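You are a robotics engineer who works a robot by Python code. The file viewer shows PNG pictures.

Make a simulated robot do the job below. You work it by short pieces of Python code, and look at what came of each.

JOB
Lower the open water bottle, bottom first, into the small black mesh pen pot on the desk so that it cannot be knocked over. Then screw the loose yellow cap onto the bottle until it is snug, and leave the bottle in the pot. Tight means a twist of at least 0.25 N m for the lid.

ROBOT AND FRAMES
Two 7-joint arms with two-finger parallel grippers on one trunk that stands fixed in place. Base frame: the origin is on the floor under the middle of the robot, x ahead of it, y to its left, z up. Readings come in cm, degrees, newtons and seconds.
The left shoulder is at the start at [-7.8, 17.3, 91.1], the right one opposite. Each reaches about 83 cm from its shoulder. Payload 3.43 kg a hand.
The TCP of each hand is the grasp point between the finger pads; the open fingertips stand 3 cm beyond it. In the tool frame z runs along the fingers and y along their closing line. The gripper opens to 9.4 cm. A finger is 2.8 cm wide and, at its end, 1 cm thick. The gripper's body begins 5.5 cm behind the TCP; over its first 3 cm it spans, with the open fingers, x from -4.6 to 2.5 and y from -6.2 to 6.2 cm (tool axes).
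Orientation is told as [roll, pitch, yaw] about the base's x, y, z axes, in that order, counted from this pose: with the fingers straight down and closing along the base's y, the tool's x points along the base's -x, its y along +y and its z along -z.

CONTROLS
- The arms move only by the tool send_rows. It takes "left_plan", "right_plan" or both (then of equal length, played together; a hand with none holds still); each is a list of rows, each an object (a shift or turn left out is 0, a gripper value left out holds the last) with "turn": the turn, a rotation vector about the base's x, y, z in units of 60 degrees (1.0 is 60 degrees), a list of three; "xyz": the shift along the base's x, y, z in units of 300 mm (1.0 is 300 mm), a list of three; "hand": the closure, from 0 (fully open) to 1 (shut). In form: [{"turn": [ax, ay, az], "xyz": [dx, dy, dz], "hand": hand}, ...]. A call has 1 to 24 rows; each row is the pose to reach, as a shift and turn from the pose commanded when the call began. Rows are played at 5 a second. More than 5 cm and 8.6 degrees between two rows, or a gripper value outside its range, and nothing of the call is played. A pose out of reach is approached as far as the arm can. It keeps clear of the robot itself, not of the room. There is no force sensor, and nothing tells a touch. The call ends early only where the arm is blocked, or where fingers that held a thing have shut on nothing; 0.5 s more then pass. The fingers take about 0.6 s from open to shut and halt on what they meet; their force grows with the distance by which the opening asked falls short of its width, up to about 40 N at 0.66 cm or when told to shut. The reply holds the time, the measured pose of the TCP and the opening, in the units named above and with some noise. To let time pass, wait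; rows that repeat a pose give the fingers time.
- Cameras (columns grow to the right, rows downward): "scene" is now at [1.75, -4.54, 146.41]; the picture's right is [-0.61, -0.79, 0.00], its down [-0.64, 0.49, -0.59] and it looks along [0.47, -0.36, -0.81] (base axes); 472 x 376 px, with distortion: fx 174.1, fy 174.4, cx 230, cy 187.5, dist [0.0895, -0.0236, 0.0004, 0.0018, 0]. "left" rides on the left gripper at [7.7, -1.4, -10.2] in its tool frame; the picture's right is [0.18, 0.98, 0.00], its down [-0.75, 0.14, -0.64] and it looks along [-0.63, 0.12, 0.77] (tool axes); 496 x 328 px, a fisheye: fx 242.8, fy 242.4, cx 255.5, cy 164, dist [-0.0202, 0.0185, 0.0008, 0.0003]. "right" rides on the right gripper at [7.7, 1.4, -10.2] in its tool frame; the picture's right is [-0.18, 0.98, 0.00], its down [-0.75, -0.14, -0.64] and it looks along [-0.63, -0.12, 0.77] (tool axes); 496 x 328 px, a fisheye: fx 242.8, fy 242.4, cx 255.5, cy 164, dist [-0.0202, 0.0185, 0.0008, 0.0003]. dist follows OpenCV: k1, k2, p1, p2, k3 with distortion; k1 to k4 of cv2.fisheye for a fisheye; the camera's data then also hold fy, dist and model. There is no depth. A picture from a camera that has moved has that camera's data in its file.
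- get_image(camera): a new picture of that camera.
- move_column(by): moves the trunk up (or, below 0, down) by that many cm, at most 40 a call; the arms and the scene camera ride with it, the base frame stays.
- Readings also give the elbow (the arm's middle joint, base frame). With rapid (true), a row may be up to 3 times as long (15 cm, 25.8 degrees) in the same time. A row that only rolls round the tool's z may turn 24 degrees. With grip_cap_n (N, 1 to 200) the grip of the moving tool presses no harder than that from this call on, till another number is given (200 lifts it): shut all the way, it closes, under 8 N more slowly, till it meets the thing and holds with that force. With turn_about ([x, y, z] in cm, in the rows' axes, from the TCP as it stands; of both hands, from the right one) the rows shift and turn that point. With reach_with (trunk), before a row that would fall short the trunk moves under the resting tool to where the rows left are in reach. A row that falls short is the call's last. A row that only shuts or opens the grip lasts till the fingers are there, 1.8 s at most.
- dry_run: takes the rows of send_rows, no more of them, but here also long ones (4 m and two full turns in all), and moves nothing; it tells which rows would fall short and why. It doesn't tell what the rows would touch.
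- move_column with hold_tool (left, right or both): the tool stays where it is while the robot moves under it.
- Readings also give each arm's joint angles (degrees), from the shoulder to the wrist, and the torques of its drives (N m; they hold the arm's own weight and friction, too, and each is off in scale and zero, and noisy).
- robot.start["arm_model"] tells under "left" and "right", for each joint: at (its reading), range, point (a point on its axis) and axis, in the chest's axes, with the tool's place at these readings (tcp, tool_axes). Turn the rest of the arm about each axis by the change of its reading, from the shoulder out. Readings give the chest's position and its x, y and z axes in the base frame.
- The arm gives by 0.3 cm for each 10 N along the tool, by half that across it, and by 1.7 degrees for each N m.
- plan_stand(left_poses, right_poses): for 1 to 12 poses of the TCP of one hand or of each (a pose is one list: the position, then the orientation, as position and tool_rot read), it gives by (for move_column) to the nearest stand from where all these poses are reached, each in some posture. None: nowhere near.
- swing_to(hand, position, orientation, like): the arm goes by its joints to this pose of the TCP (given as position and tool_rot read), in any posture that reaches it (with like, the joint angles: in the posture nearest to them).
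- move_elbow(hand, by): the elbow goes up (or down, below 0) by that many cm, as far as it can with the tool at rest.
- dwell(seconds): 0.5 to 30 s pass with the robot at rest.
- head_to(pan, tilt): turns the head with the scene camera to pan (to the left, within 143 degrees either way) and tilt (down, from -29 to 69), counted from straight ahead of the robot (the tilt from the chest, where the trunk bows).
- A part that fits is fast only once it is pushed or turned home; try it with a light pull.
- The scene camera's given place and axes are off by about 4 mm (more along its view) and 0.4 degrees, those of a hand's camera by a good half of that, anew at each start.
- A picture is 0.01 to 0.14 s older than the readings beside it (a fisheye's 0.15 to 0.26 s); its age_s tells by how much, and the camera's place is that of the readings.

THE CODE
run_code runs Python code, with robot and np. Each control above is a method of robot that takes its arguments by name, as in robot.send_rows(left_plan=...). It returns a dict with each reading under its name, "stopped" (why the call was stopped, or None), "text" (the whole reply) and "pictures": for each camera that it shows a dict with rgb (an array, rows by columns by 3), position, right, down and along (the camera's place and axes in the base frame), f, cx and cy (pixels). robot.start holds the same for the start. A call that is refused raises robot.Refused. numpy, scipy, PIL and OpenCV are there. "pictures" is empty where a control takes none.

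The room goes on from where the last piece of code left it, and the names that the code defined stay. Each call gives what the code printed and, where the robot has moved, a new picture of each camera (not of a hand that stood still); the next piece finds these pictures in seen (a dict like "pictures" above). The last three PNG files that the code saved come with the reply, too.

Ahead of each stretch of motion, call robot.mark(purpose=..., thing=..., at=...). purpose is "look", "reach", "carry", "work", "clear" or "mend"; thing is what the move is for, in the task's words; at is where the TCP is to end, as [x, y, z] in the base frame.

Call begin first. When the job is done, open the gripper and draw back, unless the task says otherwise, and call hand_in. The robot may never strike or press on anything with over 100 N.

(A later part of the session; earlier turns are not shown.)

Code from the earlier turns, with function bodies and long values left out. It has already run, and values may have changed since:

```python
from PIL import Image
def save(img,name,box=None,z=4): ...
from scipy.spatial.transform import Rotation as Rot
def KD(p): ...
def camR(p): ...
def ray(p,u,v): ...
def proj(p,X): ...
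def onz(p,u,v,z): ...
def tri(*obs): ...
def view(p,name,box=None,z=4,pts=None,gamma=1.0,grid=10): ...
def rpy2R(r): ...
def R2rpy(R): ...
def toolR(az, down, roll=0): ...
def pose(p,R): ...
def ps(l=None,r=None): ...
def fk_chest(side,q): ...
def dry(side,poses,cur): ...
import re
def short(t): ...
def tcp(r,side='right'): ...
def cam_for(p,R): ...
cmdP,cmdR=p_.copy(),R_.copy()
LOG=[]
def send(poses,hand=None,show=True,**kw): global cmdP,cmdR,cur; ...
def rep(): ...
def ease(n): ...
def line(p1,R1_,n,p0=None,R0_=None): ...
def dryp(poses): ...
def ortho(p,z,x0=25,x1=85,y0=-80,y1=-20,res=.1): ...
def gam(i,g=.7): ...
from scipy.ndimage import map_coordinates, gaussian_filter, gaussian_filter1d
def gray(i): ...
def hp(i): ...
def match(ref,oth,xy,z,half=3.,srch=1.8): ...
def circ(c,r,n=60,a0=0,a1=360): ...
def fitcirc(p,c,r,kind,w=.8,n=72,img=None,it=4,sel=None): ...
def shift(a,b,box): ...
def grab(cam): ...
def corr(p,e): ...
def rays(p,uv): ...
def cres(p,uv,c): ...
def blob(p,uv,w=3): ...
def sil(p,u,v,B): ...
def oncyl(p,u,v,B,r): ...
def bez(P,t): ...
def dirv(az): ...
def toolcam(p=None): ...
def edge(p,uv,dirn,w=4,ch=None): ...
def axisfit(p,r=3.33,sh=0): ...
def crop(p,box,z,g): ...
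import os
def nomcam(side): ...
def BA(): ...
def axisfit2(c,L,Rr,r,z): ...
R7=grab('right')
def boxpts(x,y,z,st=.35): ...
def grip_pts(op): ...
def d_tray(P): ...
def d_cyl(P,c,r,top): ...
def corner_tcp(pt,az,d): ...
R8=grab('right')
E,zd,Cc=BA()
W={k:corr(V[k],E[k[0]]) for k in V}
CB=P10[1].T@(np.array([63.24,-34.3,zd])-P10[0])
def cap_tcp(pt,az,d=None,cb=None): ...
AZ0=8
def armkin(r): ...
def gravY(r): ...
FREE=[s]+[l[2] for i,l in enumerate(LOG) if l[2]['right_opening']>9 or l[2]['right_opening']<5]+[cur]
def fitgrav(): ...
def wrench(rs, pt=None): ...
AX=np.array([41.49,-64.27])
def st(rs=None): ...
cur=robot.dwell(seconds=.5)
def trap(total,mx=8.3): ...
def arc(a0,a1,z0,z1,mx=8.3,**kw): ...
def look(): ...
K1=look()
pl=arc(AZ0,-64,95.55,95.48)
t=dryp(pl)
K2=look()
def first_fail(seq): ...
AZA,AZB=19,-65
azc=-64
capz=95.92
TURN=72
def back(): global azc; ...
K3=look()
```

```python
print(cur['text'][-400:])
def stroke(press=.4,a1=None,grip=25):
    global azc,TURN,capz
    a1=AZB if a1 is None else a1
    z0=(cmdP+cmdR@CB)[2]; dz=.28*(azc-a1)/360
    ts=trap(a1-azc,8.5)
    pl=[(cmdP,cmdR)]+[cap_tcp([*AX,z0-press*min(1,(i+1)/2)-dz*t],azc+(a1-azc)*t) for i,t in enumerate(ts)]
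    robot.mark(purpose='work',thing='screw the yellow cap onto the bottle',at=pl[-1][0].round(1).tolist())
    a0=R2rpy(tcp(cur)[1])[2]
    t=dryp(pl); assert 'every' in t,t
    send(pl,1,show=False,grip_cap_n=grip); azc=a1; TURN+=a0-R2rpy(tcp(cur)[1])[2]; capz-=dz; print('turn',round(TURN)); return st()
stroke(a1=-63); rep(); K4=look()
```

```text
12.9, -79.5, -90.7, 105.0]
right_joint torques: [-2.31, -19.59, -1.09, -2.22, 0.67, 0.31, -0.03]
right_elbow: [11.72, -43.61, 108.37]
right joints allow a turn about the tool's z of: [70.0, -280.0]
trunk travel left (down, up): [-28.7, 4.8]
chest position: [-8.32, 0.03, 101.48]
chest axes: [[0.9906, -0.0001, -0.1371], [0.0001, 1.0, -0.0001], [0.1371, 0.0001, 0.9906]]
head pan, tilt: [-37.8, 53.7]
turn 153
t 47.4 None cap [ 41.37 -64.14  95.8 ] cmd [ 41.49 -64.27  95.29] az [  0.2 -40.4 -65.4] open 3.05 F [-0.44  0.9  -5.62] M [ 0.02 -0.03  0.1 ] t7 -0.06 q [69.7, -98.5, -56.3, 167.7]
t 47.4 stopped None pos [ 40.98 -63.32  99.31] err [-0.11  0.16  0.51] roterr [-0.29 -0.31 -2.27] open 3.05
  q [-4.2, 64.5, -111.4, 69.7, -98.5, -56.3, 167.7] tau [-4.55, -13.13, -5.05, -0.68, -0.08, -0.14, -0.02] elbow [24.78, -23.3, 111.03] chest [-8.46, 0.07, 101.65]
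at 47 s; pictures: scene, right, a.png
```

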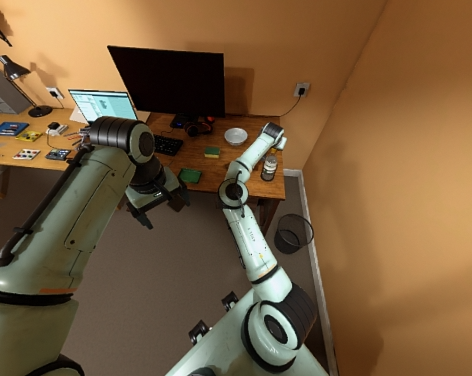

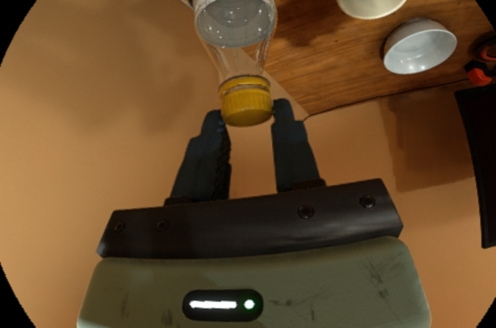

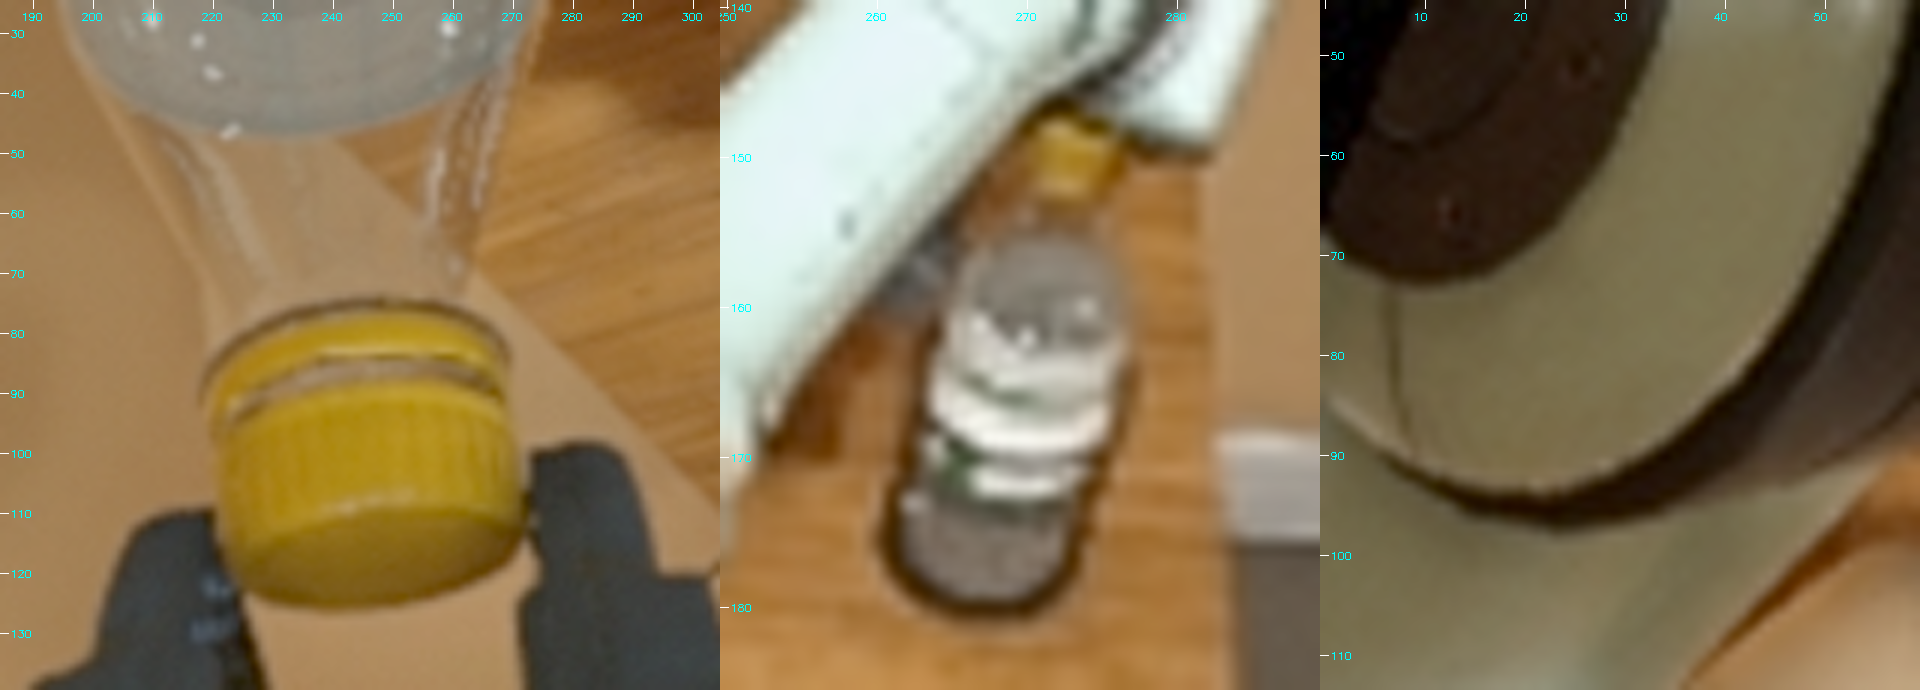

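```python
azc=-65.4; cmdP,cmdR=cap_tcp([AX[0],AX[1]+.12,95.33],azc); AZA,AZB=13,-66
def mark_angle(p,k,c=None):
    c=AX if c is None else c
    w=corr(p,E[k]); a0=np.degrees(np.arctan2(*(w['position'][:2]-c)[::-1])); an=a0+np.arange(-75,75,1.)
    im=p['rgb'].astype(float); g=(im[...,1]-im[...,0])/(im.sum(2)+30); sc=0
    for z in(82.2,82.6,83.0):
        uv=proj(w,np.c_[c[0]+3.25*np.cos(np.radians(an)),c[1]+3.25*np.sin(np.radians(an)),np.full(len(an),z)]); sc=sc+map_coordinates(g,[uv[:,1],uv[:,0]],order=3)/3
    sc=gaussian_filter1d(sc,4); return round(an[sc.argmax()]),round(sc.max(),3)
print([mark_angle(k[1],'S') for k in(K1,K2,K3,K4)],[mark_angle(k[2],'L') for k in(K1,K3)])
M0=mark_angle(K4[1],'S')[0]
KS=[K1,K2,K3,K4]
for i in range(2):
    back(); print('left cam mark',mark_angle(grab('left'),'L'))
    x=stroke(); KS.append(look()); m=mark_angle(KS[-1][1],'S'); print('scene mark',m)
    if abs(m[0]-M0)>12 or x[5]<-.18 or cur['stopped']: break
```

```text
[(104, np.float64(0.059)), (103, np.float64(0.06)), (103, np.float64(0.064)), (100, np.float64(0.042))] [(101, np.float64(0.151)), (99, np.float64(0.157))]
t 50.7 None cap [ 41.27 -64.42  95.73] cmd [ 41.49 -64.27  95.69] az [  0.5 -40.   12.6] open 4.96 F [-0.19  0.26  0.5 ] M [-0.04  0.04  0.  ] t7 -0.02 q [29.7, -80.3, -90.2, 98.9]
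left cam mark (97, np.float64(0.152))
turn 232
t 54.4 None cap [ 41.31 -64.23  95.82] cmd [ 41.49 -64.27  95.22] az [  0.  -40.5 -66.4] open 3.04 F [-0.15  1.24 -4.3 ] M [ 0.04  0.04 -0.03] t7 0.02 q [69.6, -100.8, -54.9, 169.3]
scene mark (99, np.float64(0.039))
t 57.8 None cap [ 41.4  -64.25  95.69] cmd [ 41.49 -64.27  95.62] az [  0.1 -39.9  12.9] open 4.97 F [ 0.6  -0.43 -0.54] M [ 0.03 -0.02  0.05] t7 -0.03 q [30.8, -82.3, -89.4, 98.1]
left cam mark (96, np.float64(0.152))
turn 311
t 61.2 None cap [ 41.23 -64.29  95.63] cmd [ 41.49 -64.27  95.16] az [ -0.3 -40.4 -66. ] open 3.06 F [ 1.43  0.36 -6.93] M [ 0.07 -0.04 -0.23] t7 0.23 q [69.7, -102.0, -54.0, 169.2]
scene mark (165, np.float64(0.085))
at 61 s; pictures: scene, a.png
```

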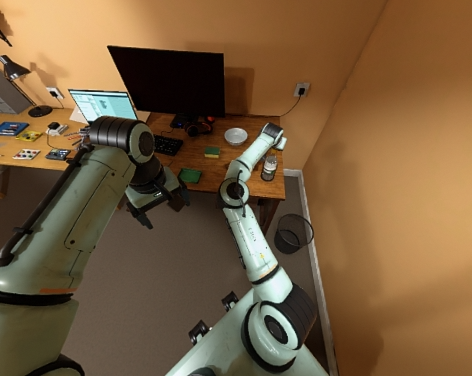

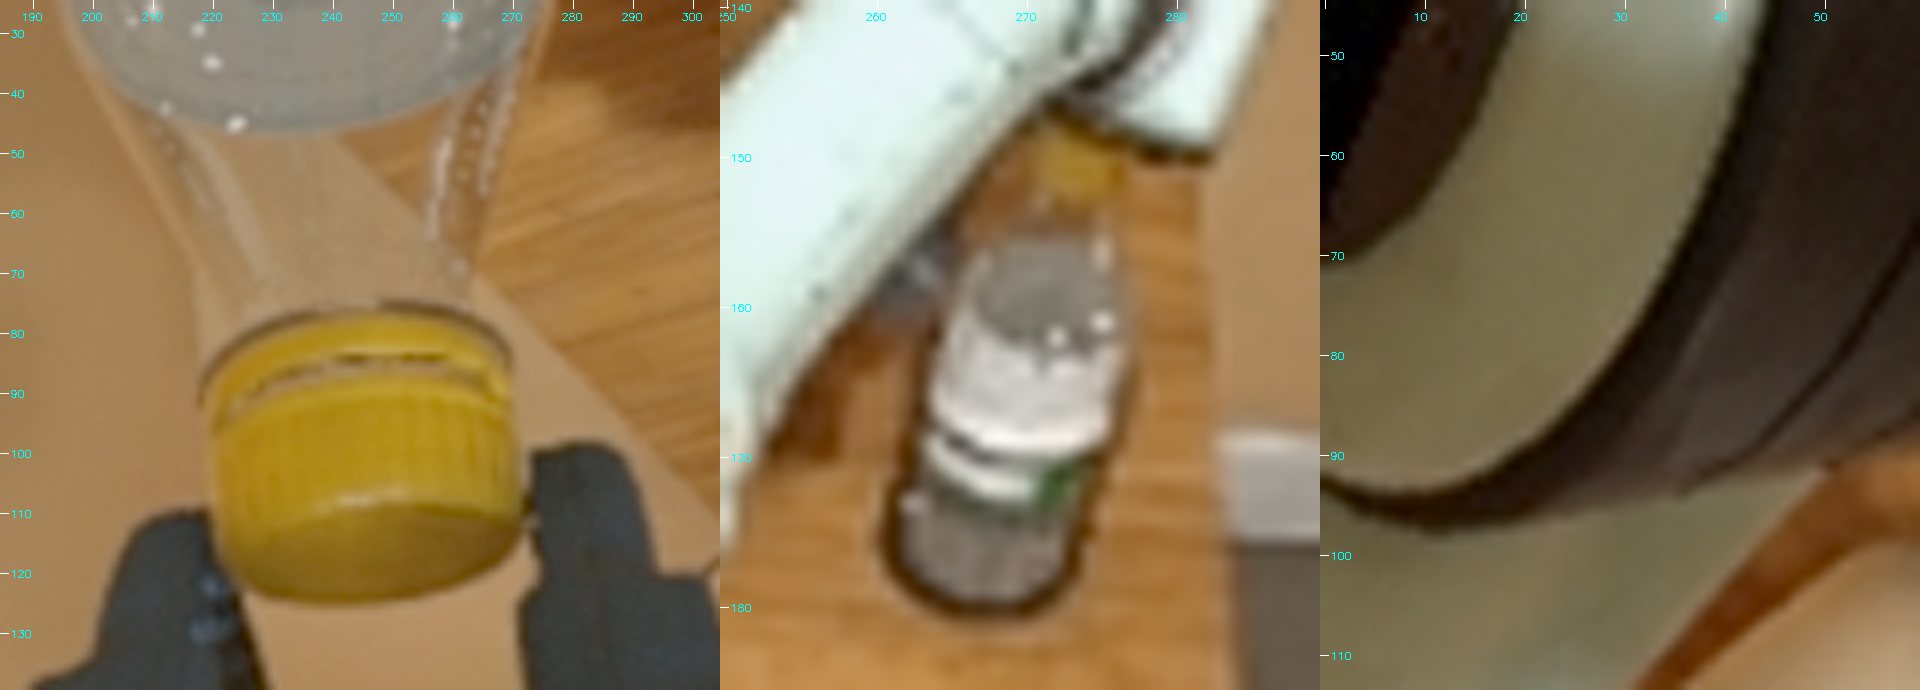

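```python
rs=[cur]
for i in range(3): cur=robot.dwell(seconds=.5); rs.append(cur); st()
print('mean'); st(rs)
print('t7 raw at earlier stroke ends',[(l[2]['clock'],l[2]['right_joint torques'][6]) for l in LOG[-8:]],[r['right_joint torques'][6] for r in rs])
K=look(); KS.append(K)
Image.fromarray(np.hstack([crop(k[0],(208,62,282,135),9,.7) for k in(KS[1],KS[4],K)])).save('b.png'); os.remove('_t.png')
# angles of both green marks when the bottle was set down
w8=corr(R8,E['R']); w7=corr(R7,E['R'])
for w,uv in[(W['R3'],(284.5,74)),(W['R3'],(237.5,82)),(W['R2'],(306,103)),(W['R2'],(277.8,107))]:
    try: X=oncyl(w,*uv,np.array([70.58,-42.6]),3.25); print(np.degrees(np.arctan2(X[1]+42.6,X[0]-70.58))%360)
    except Exception as e: print(e)
print(mark_angle(K[1],'S'))
view(K[0],'c.png',(150,0,330,60),8,gamma=.6)
```

```text
t 61.7 None cap [ 41.21 -64.31  95.63] cmd [ 41.49 -64.27  95.16] az [ -0.3 -40.6 -66.1] open 3.06 F [ 1.87  0.42 -6.65] M [ 0.03 -0.02 -0.24] t7 0.22 q [69.7, -102.0, -54.0, 169.3]
t 62.2 None cap [ 41.21 -64.31  95.63] cmd [ 41.49 -64.27  95.16] az [ -0.3 -40.6 -66.1] open 3.06 F [ 1.77  0.56 -6.9 ] M [ 0.02 -0.02 -0.23] t7 0.21 q [69.7, -102.1, -54.0, 169.4]
t 62.7 None cap [ 41.21 -64.31  95.62] cmd [ 41.49 -64.27  95.16] az [ -0.3 -40.6 -66.1] open 3.06 F [ 1.78  0.23 -6.94] M [ 0.04 -0.04 -0.12] t7 0.14 q [69.7, -102.1, -54.0, 169.5]
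mean
t 62.7 None cap [ 41.21 -64.31  95.62] cmd [ 41.49 -64.27  95.16] az [ -0.3 -40.6 -66.1] open 3.06 F [ 1.74  0.14 -6.89] M [ 0.07 -0.04 -0.19] t7 0.2 q [69.7, -102.1, -54.0, 169.5]
t7 raw at earlier stroke ends [(37.3, 0.02), (40.3, 0.08), (43.8, -0.03), (47.4, -0.02), (50.7, 0.02), (54.4, 0.06), (57.8, 0.01), (61.2, 0.27)] [0.27, 0.26, 0.25, 0.18]
106.090816348852
219.76045631457075
107.76485330069738
224.75088948484705
(165, np.float64(0.082))
at 63 s; pictures: scene, a.png, b.png, c.png
```

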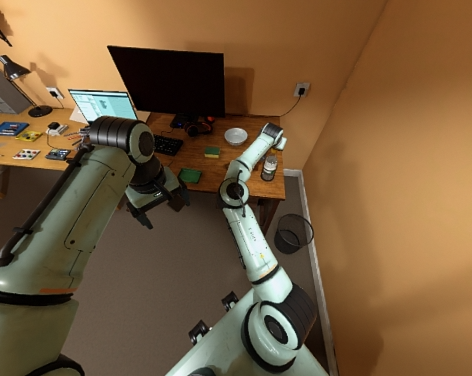

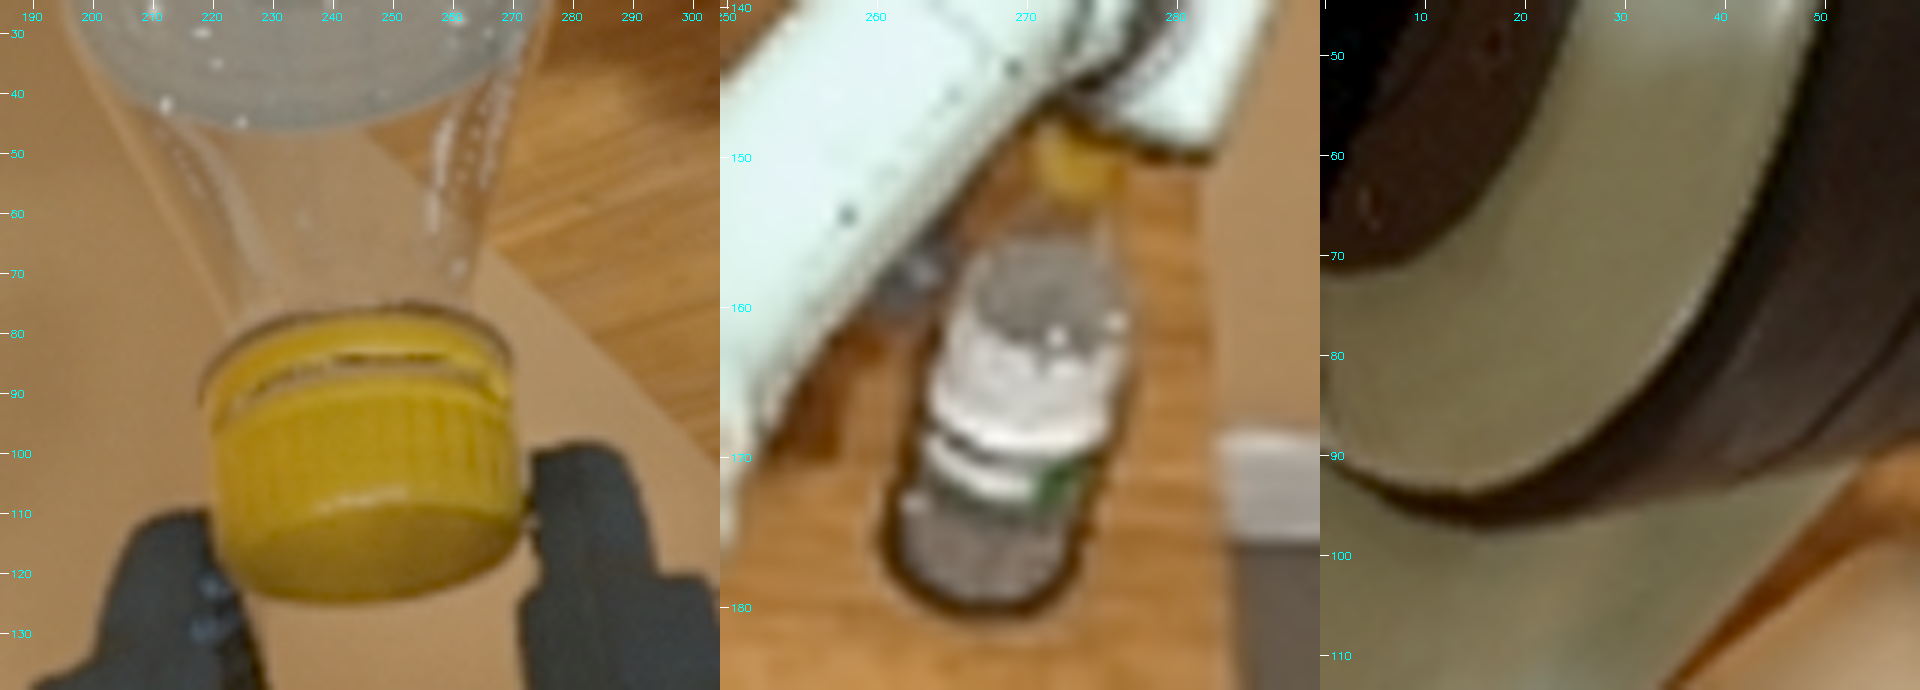

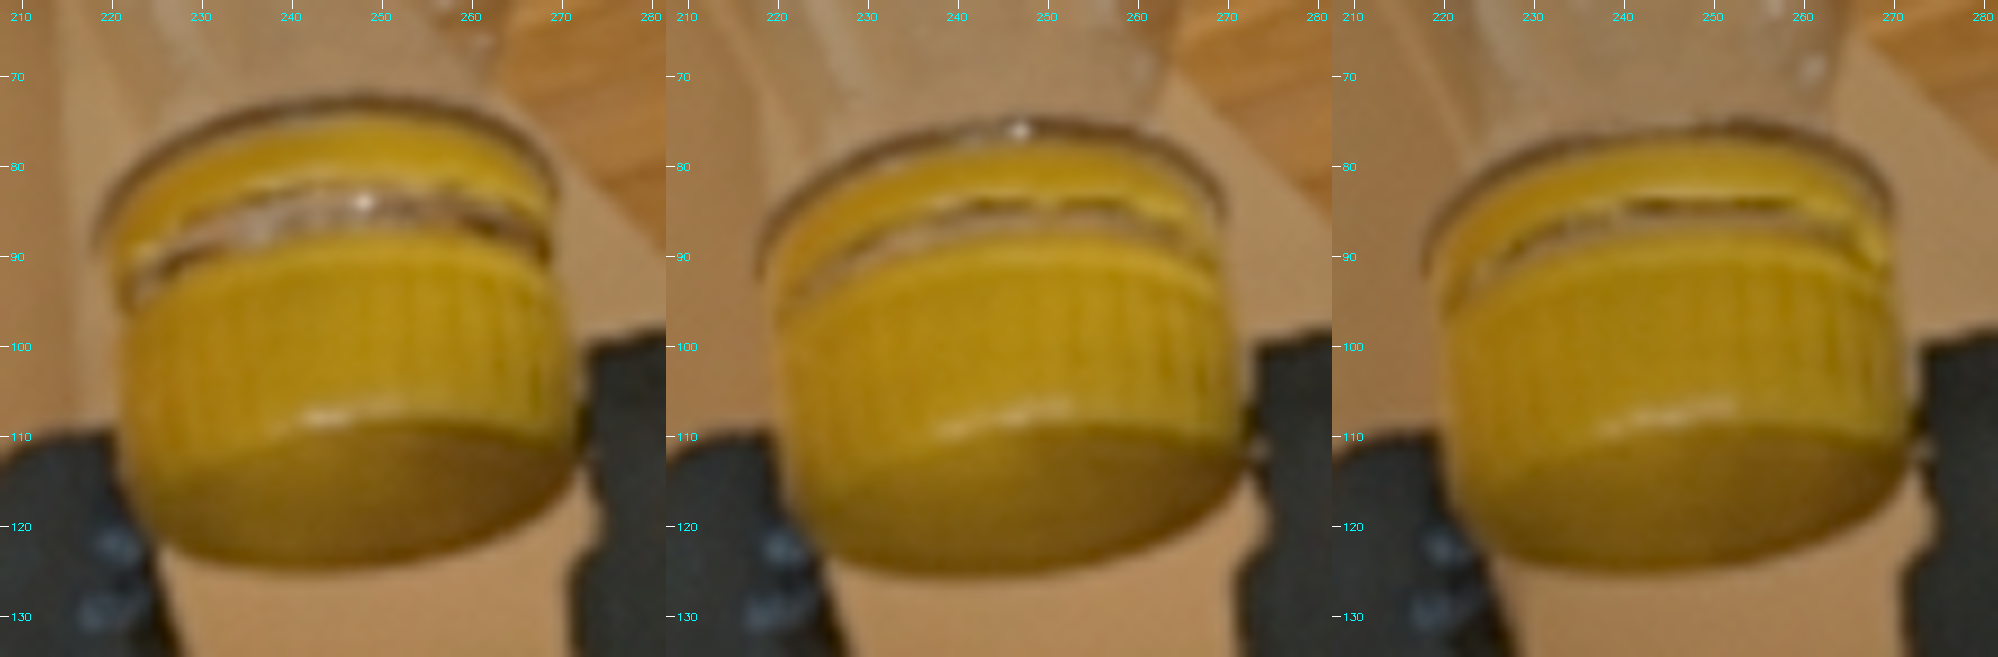

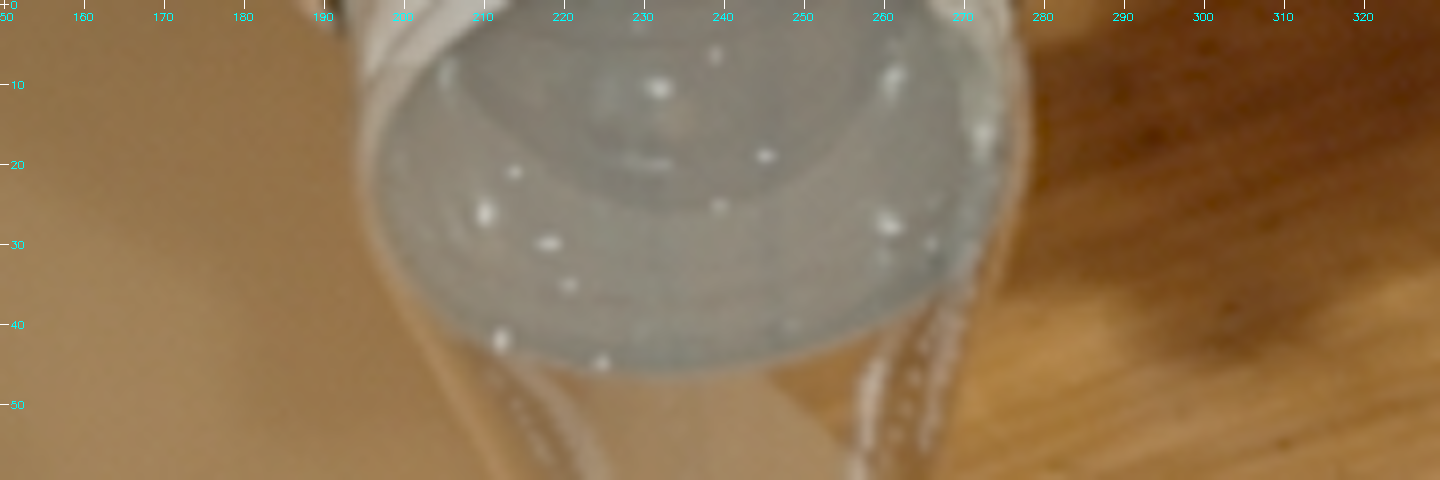

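```python
AZA=-34; capz=95.72; AX=np.array([41.42,-64.27])
back()
cur=robot.dwell(seconds=.5); st(); FREE+=[LOG[-1][2],cur]+[l[2] for l in LOG if l[2]['clock'] in(50.7,57.8)]
K=look(); KS.append(K); w=corr(K[0],E['R']); p,R=tcp(cur); c=p+R@CB
view(w,'b.png',(195,55,295,140),11,gamma=.7,pts=np.vstack([circ([c[0],c[1],95.4],1.58,30),circ([c[0],c[1],96.98],1.5,30)]))
```

```text
t 64.9 None cap [ 41.26 -64.21  95.55] cmd [ 41.42 -64.27  95.55] az [  0.  -40.1 -34.4] open 4.98 F [-1.25  0.81  1.3 ] M [-0.03  0.02  0.04] t7 -0.06 q [72.9, -89.1, -59.1, 122.9]
t 65.4 None cap [ 41.24 -64.2   95.56] cmd [ 41.42 -64.27  95.55] az [  0.  -40.1 -34.4] open 4.98 F [ 0.27  0.09 -0.  ] M [ 0.    0.04 -0.02] t7 0.01 q [72.9, -89.2, -59.1, 123.0]
at 65 s; pictures: scene, right, a.png, b.png
```

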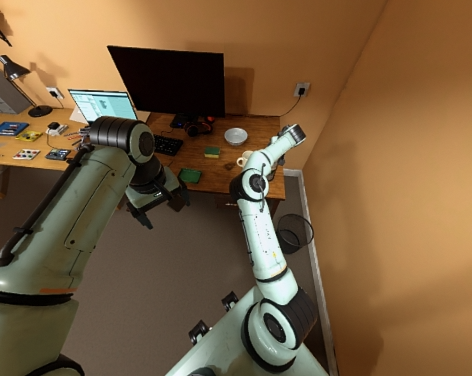

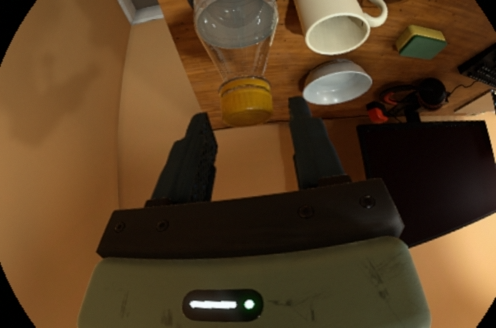

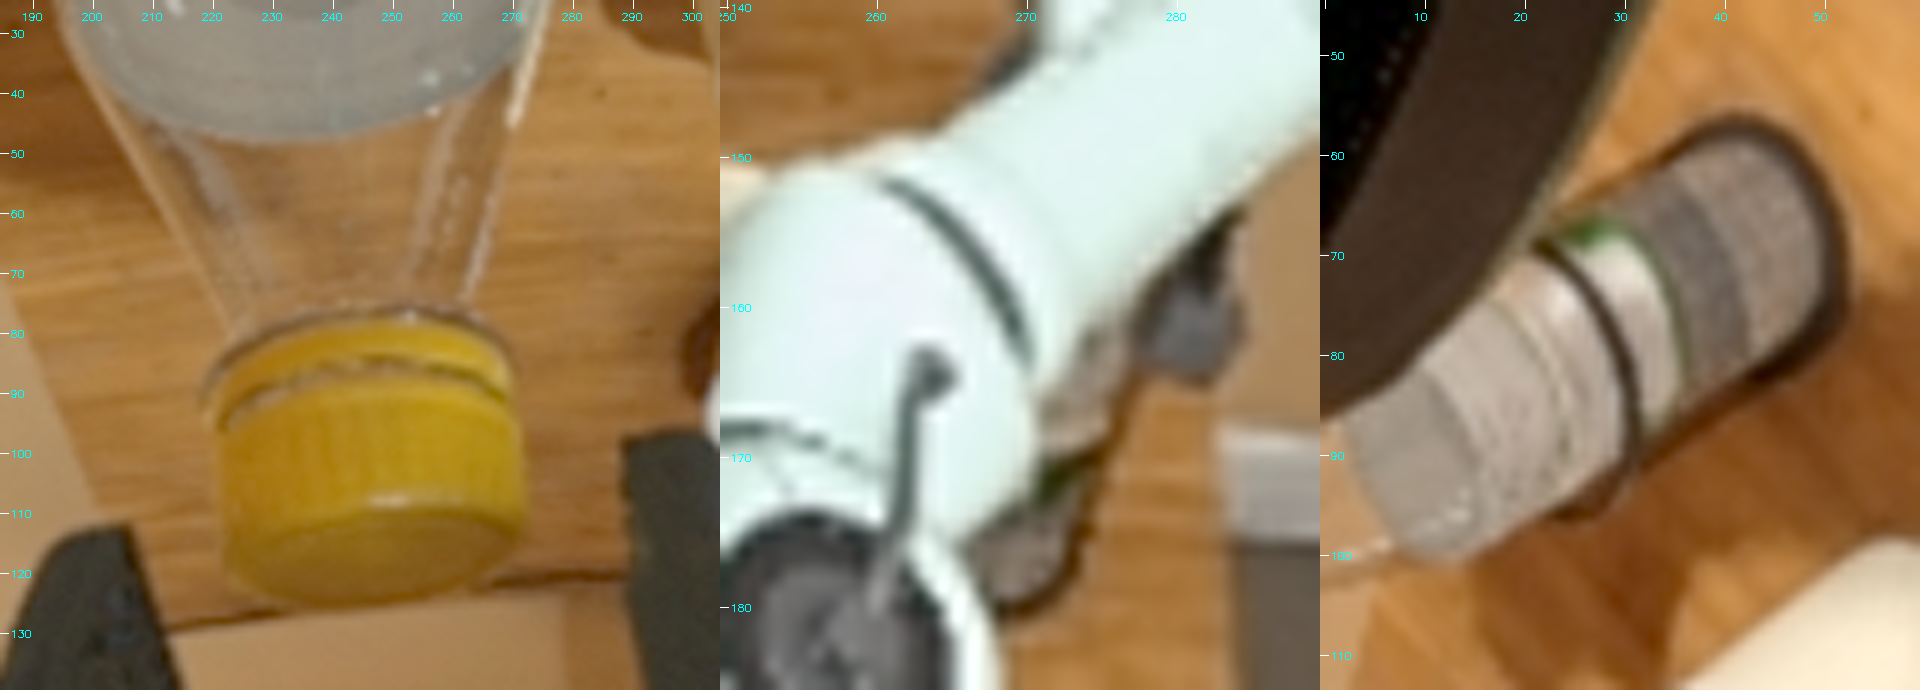

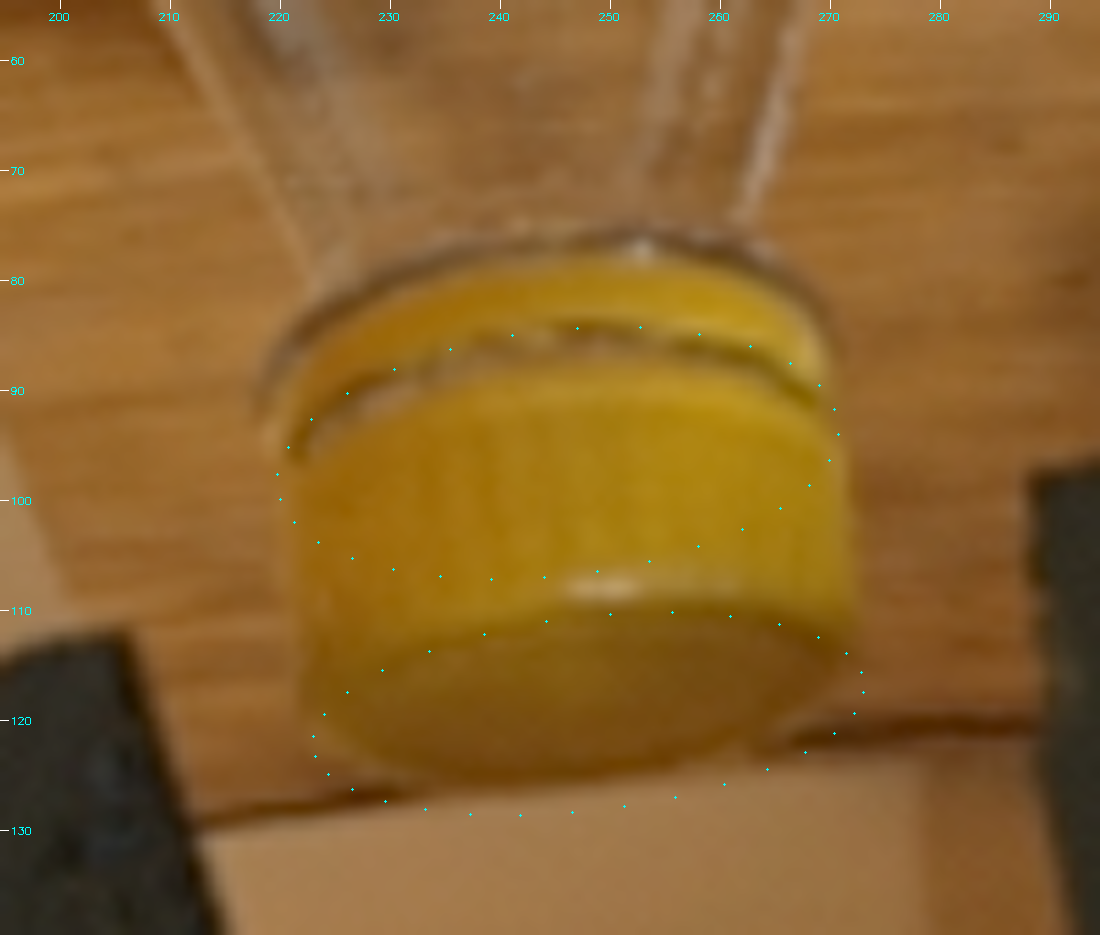

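```python
TH=fitgrav()
print('marks before',mark_angle(K[2],'L'),mark_angle(K[1],'S'))
zp=95.55-1.3
pl=[(cmdP,cmdR),cap_tcp([*AX,95.1],azc),cap_tcp([*AX,94.6],azc),cap_tcp([*AX,zp],azc)]+arc(azc,-49,zp,zp,mx=4)
robot.mark(purpose='work',thing='tighten the yellow cap',at=(pl[-1][0]+[0,0,1.3]).round(1).tolist())
send(pl,1,show=False,grip_cap_n=200); azc=-49; st()
rs=[cur]; cur=robot.dwell(seconds=.5); rs.append(cur); st(); st(rs)
K=look(); KS.append(K); print('marks after',mark_angle(K[2],'L'),mark_angle(K[1],'S'))
```

```text
14 [14.95 -1.69  6.58 -1.34  1.24 -0.03 -0.08  0.83 -0.06  0.54 -0.09  0.02
  0.03] [0.28 0.4  0.22 0.25 0.05 0.06 0.04]
marks before (157, np.float64(0.045)) (108, np.float64(0.04))
t 67.9 None cap [ 41.17 -64.4   95.55] cmd [ 41.42 -64.27  94.25] az [ -0.3 -40.9 -48.9] open 3.05 F [  1.81  -1.03 -22.88] M [ 0.02 -0.07 -0.16] t7 0.16 q [74.0, -93.3, -53.0, 141.0]
t 68.4 None cap [ 41.18 -64.39  95.55] cmd [ 41.42 -64.27  94.25] az [ -0.1 -40.9 -49.1] open 3.05 F [  1.31  -0.86 -22.96] M [ 0.03 -0.05 -0.16] t7 0.16 q [74.0, -93.3, -53.0, 141.2]
t 68.4 None cap [ 41.18 -64.39  95.55] cmd [ 41.42 -64.27  94.25] az [ -0.1 -40.9 -49.1] open 3.05 F [  1.52  -0.96 -22.92] M [ 0.03 -0.07 -0.14] t7 0.16 q [74.0, -93.3, -53.0, 141.2]
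marks after (52, np.float64(-0.071)) (161, np.float64(0.102))
at 68 s; pictures: scene, right, a.png
```

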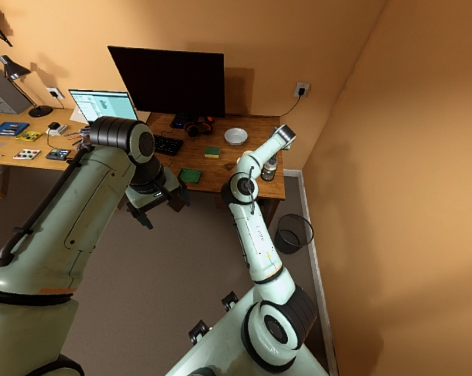

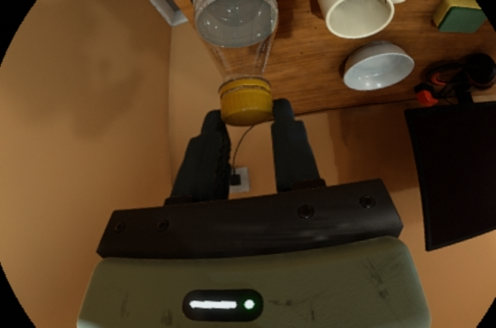

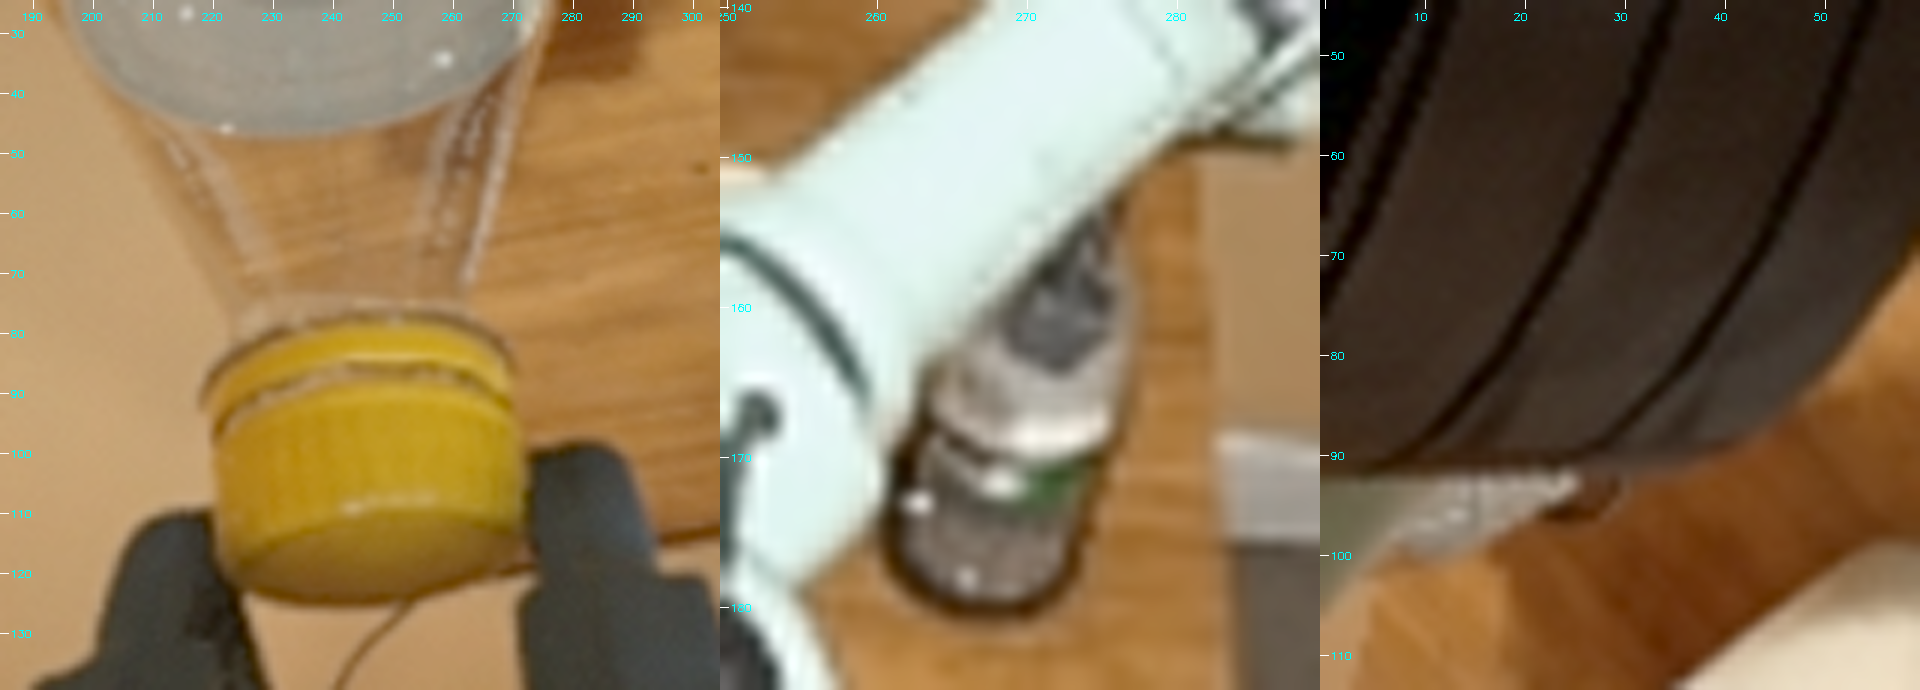

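```python
pl=arc(azc,-66,zp,zp,mx=4.5)
robot.mark(purpose='work',thing='tighten the yellow cap',at=(pl[-1][0]+[0,0,1.3]).round(1).tolist())
send(pl,1,show=False); azc=-66; st()
rs=[cur]; cur=robot.dwell(seconds=.5); rs.append(cur); st(); st(rs)
K=look(); KS.append(K); print('marks after',mark_angle(K[1],'S'))
```

```text
t 69.8 None cap [ 41.24 -64.35  95.62] cmd [ 41.42 -64.27  94.25] az [ -0.2 -41.1 -65.5] open 3.05 F [  3.22  -0.93 -23.48] M [ 0.04 -0.03 -0.45] t7 0.4 q [70.5, -101.6, -52.9, 167.9]
t 70.3 None cap [ 41.21 -64.38  95.62] cmd [ 41.42 -64.27  94.25] az [ -0.4 -41.1 -65.7] open 3.05 F [  3.23  -0.3  -23.04] M [ 0.03 -0.04 -0.38] t7 0.35 q [70.4, -101.7, -53.0, 168.2]
t 70.3 None cap [ 41.21 -64.38  95.62] cmd [ 41.42 -64.27  94.25] az [ -0.4 -41.1 -65.7] open 3.05 F [  3.24  -0.82 -23.31] M [ 0.05 -0.04 -0.41] t7 0.37 q [70.4, -101.7, -53.0, 168.2]
marks after (147, np.float64(0.125))
at 70 s; pictures: scene, right, a.png
```

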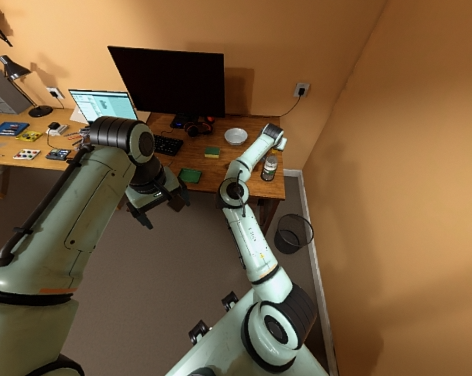

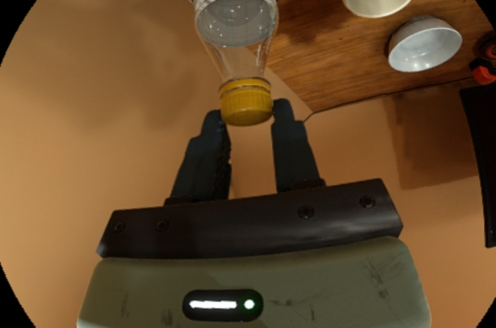

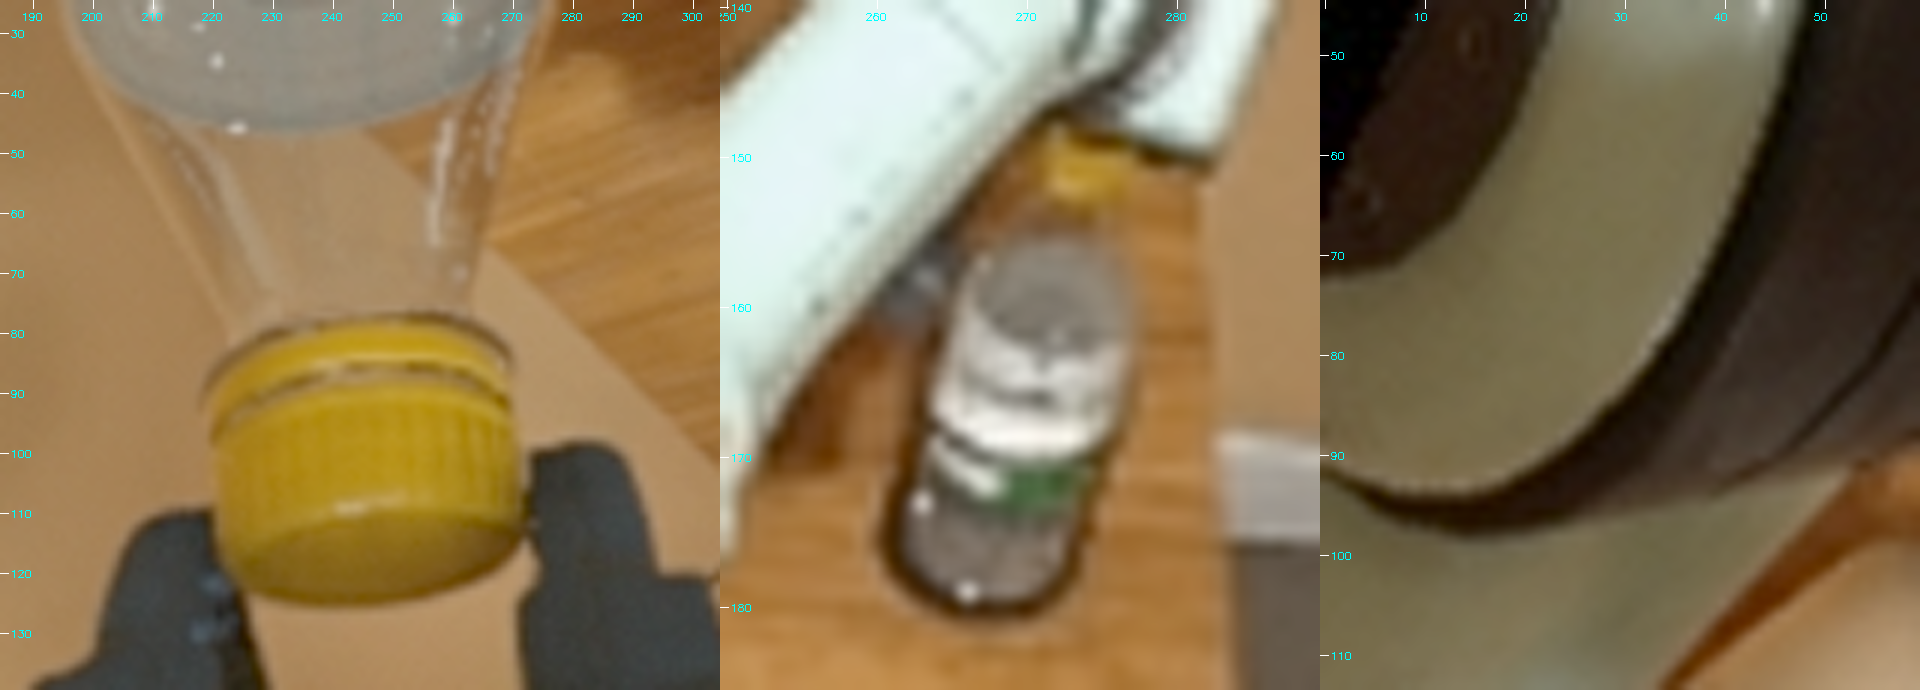

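```python
def wrench2(rs,sc=.04,verbose=True):
    r=rs[-1]; p,R,pts,axs=armkin(r); c=p+R@CB+[0,0,.7]; az=R2rpy(R)[2]
    raw=np.mean([q['right_joint torques'] for q in rs],0); g=np.mean([gravY(q)@TH for q in rs],0); tau=raw-g
    Bm=Rot.from_euler('z',az,degrees=True).as_matrix()
    J=np.c_[np.cross(axs,(c-pts)/100)@Bm,axs@Bm]
    sg=np.sqrt(np.array([.28,.38,.21,.25,.055,.06,.04])**2*(1/len(rs)+1/8)+(sc*tau)**2)
    A=np.vstack([J/sg[:,None],np.diag([0,0,0,1/.5,1/.3,0])]); x=np.linalg.lstsq(A,np.r_[tau/sg,np.zeros(6)],rcond=None)[0]; sd=np.sqrt(np.diag(np.linalg.inv(A.T@A)))
    print(len(rs),'F fwd/left/up',x[:3].round(1),'M fwd/left/up',x[3:].round(2),'sd',sd.round(2),'tau',tau.round(2)); return x
for i in range(3): cur=robot.dwell(seconds=.5); rs.append(cur)
print([r['right_joint torques'] for r in rs])
wrench2(rs); RS_A=rs
for l in LOG[-12:]: print(l[2]['clock'],l[2]['right_opening'],end=' '); wrench2([l[2]])
```

```text
[[-2.74, -5.59, 1.94, 0.69, 0.07, -2.37, 0.43], [-3.3, -5.62, 1.98, 0.66, 0.15, -2.34, 0.38], [-3.26, -5.52, 2.01, 0.56, 0.13, -2.34, 0.29], [-3.08, -6.63, 2.45, 0.71, 0.17, -2.32, 0.21], [-3.27, -5.8, 2.12, 0.99, 0.09, -2.33, 0.16]]
5 F fwd/left/up [  1.5   1.7 -22.5] M fwd/left/up [ 0.27  0.14 -0.09] sd [1.   0.52 0.74 0.11 0.22 0.09] tau [ 1.59  9.    9.87  2.52  0.08 -3.18  0.26]
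36.9 3.03 1 F fwd/left/up [ 0.4 -0.1 -1.3] M fwd/left/up [-0.    0.06 -0.02] sd [0.84 1.88 0.65 0.35 0.2  0.27] tau [ 0.01  1.05 -0.04  0.07 -0.16  0.01  0.02]
37.3 3.03 1 F fwd/left/up [ 0.3  0.6 -5.5] M fwd/left/up [-0.16 -0.07 -0.11] sd [0.84 1.89 0.66 0.35 0.2  0.27] tau [ 0.13  3.32  0.49  0.99 -0.65 -0.04 -0.01]
40.3 3.03 1 F fwd/left/up [ 2.8  0.4 -5.3] M fwd/left/up [-0.    0.36 -0.05] sd [1.23 0.61 0.62 0.13 0.25 0.12] tau [ 1.14  1.73  2.35  0.16 -0.07 -0.62  0.05]
43.8 5.03 1 F fwd/left/up [ 0.5 -0.8 -1. ] M fwd/left/up [ 0.04 -0.03  0.1 ] sd [0.78 2.17 0.75 0.4  0.21 0.31] tau [-0.06  0.7  -0.14  0.05 -0.03  0.08 -0.06]
47.4 3.05 1 F fwd/left/up [-1.  -0.2 -5.7] M fwd/left/up [ 0.09 -0.01  0.14] sd [1.22 0.63 0.63 0.13 0.25 0.12] tau [ 0.21  1.94  2.75  0.71 -0.13 -0.96 -0.05]
50.7 4.96 1 F fwd/left/up [-0.1  1.4  0.5] M fwd/left/up [-0.25  0.07 -0.17] sd [0.79 2.09 0.69 0.39 0.2  0.3 ] tau [-0.4  -0.42 -0.15 -0.03 -0.02 -0.04 -0.01]
54.4 3.04 1 F fwd/left/up [ 0.3  0.6 -4.1] M fwd/left/up [-0.08  0.4  -0.09] sd [1.22 0.65 0.62 0.14 0.25 0.13] tau [ 0.61  2.19  1.82  0.02 -0.09 -0.95  0.03]
57.8 4.97 1 F fwd/left/up [ 0.6 -2.1 -0.6] M fwd/left/up [ 0.31 -0.04  0.27] sd [0.78 2.09 0.68 0.39 0.2  0.3 ] tau [ 0.37  0.47  0.33 -0.17  0.05  0.08 -0.02]
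61.2 3.06 1 F fwd/left/up [ 0.9  1.  -6.7] M fwd/left/up [ 0.19  0.23 -0.13] sd [1.23 0.65 0.64 0.14 0.25 0.13] tau [ 0.54  2.84  2.98  0.47  0.23 -1.08  0.24]
64.9 4.98 1 F fwd/left/up [-2.1  0.5  1.3] M fwd/left/up [-0.15 -0.12 -0.06] sd [1.24 0.75 0.62 0.15 0.24 0.13] tau [-0.23 -0.57 -0.46  0.18 -0.1  -0.01 -0.05]
67.9 3.05 1 F fwd/left/up [  1.    0.1 -23.1] M fwd/left/up [ 0.24 -0.26 -0.01] sd [1.45 0.6  0.91 0.15 0.26 0.13] tau [ 1.96  8.98  8.69  4.74 -1.19 -2.31  0.16]
69.8 3.05 1 F fwd/left/up [  2.2   2.  -22.9] M fwd/left/up [ 0.19  0.21 -0.33] sd [1.35 0.72 0.9  0.15 0.26 0.14] tau [ 1.98  9.22  9.71  2.51  0.03 -3.21  0.4 ]
at 72 s; pictures: scene
```

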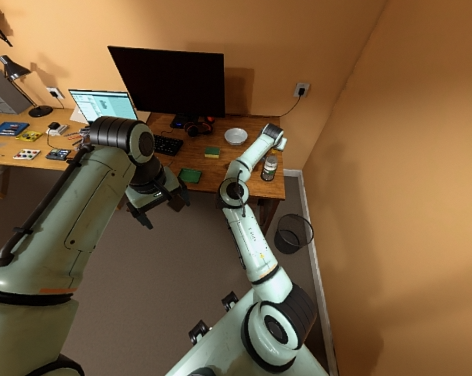

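```python
rb=[]
for i in range(4): cur=robot.dwell(seconds=.5); rb.append(cur)
for r in RS_A+rb: print(r['clock'],r['right_joint torques'],r['right_position'],r['right_tool_rot'],r['right_joint angles'])
wrench2(rb); wrench2(RS_A[:2])
p,R,pts,axs=armkin(cur); c=p+R@CB+[0,0,.7]; Bm=Rot.from_euler('z',-66,degrees=True).as_matrix(); J=np.c_[np.cross(axs,(c-pts)/100)@Bm,axs@Bm]
d=np.mean([r['right_joint torques'] for r in RS_A[:2]],0)-np.mean([r['right_joint torques'] for r in RS_A[-1:]+rb],0); sg=np.array([.28,.38,.21,.25,.055,.06,.04])*np.sqrt(.5+.2)
for n,v in dict(twist=-J[:,5],tilt=J[:,3],tilt_with_force=J[:,3]+J[:,1]/.21).items():
    a=(v/sg)@(d/sg)/((v/sg)@(v/sg)); print(n,round(a,2),'chi2',round((((d-a*v)/sg)**2).sum(),1))
K=look(); print(mark_angle(K[1],'S'))
```

```text
69.8 [-2.74, -5.59, 1.94, 0.69, 0.07, -2.37, 0.43] [40.85, -63.48, 99.12] [-0.2, -41.1, -65.5] [-5.2, 62.9, -108.4, 70.5, -101.6, -52.9, 167.9]
70.3 [-3.3, -5.62, 1.98, 0.66, 0.15, -2.34, 0.38] [40.84, -63.5, 99.12] [-0.4, -41.1, -65.7] [-5.1, 63.0, -108.5, 70.4, -101.7, -53.0, 168.2]
70.8 [-3.26, -5.52, 2.01, 0.56, 0.13, -2.34, 0.29] [40.84, -63.5, 99.12] [-0.3, -41.1, -65.8] [-5.1, 63.1, -108.5, 70.4, -101.8, -53.0, 168.3]
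71.3 [-3.08, -6.63, 2.45, 0.71, 0.17, -2.32, 0.21] [40.86, -63.49, 99.12] [-0.2, -41.1, -65.9] [-5.1, 63.1, -108.5, 70.4, -101.7, -52.9, 168.3]
71.8 [-3.27, -5.8, 2.12, 0.99, 0.09, -2.33, 0.16] [40.86, -63.49, 99.13] [0.0, -41.2, -66.0] [-5.1, 63.1, -108.5, 70.5, -101.7, -52.9, 168.4]
72.3 [-3.12, -5.87, 1.81, 0.75, 0.05, -2.37, 0.11] [40.86, -63.49, 99.13] [0.0, -41.2, -66.0] [-5.2, 63.1, -108.5, 70.5, -101.7, -52.9, 168.5]
72.8 [-3.04, -5.46, 2.01, 0.74, 0.1, -2.31, 0.18] [40.85, -63.49, 99.13] [-0.1, -41.2, -66.0] [-5.2, 63.1, -108.5, 70.5, -101.7, -52.9, 168.5]
73.3 [-3.08, -5.88, 2.16, 0.49, 0.08, -2.38, 0.12] [40.85, -63.49, 99.13] [-0.1, -41.2, -66.0] [-5.2, 63.1, -108.6, 70.5, -101.8, -52.9, 168.6]
73.8 [-3.34, -5.5, 1.8, 0.48, 0.09, -2.39, 0.17] [40.83, -63.5, 99.13] [-0.3, -41.2, -66.4] [-5.2, 63.2, -108.7, 70.4, -101.9, -52.9, 168.9]
4 F fwd/left/up [  1.6   1.5 -22.5] M fwd/left/up [0.22 0.14 0.07] sd [1.03 0.54 0.75 0.11 0.23 0.1 ] tau [ 1.58  9.15  9.73  2.4   0.04 -3.2   0.11]
2 F fwd/left/up [  1.9   2.1 -22.7] M fwd/left/up [ 0.18  0.19 -0.3 ] sd [1.18 0.61 0.81 0.13 0.24 0.12] tau [ 1.7   9.21  9.73  2.49  0.07 -3.19  0.37]
twist 0.31 chi2 5.3
tilt 0.19 chi2 29.7
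tilt_with_force 0.07 chi2 47.1
(148, np.float64(0.132))
at 74 s; pictures: scene, a.png
```

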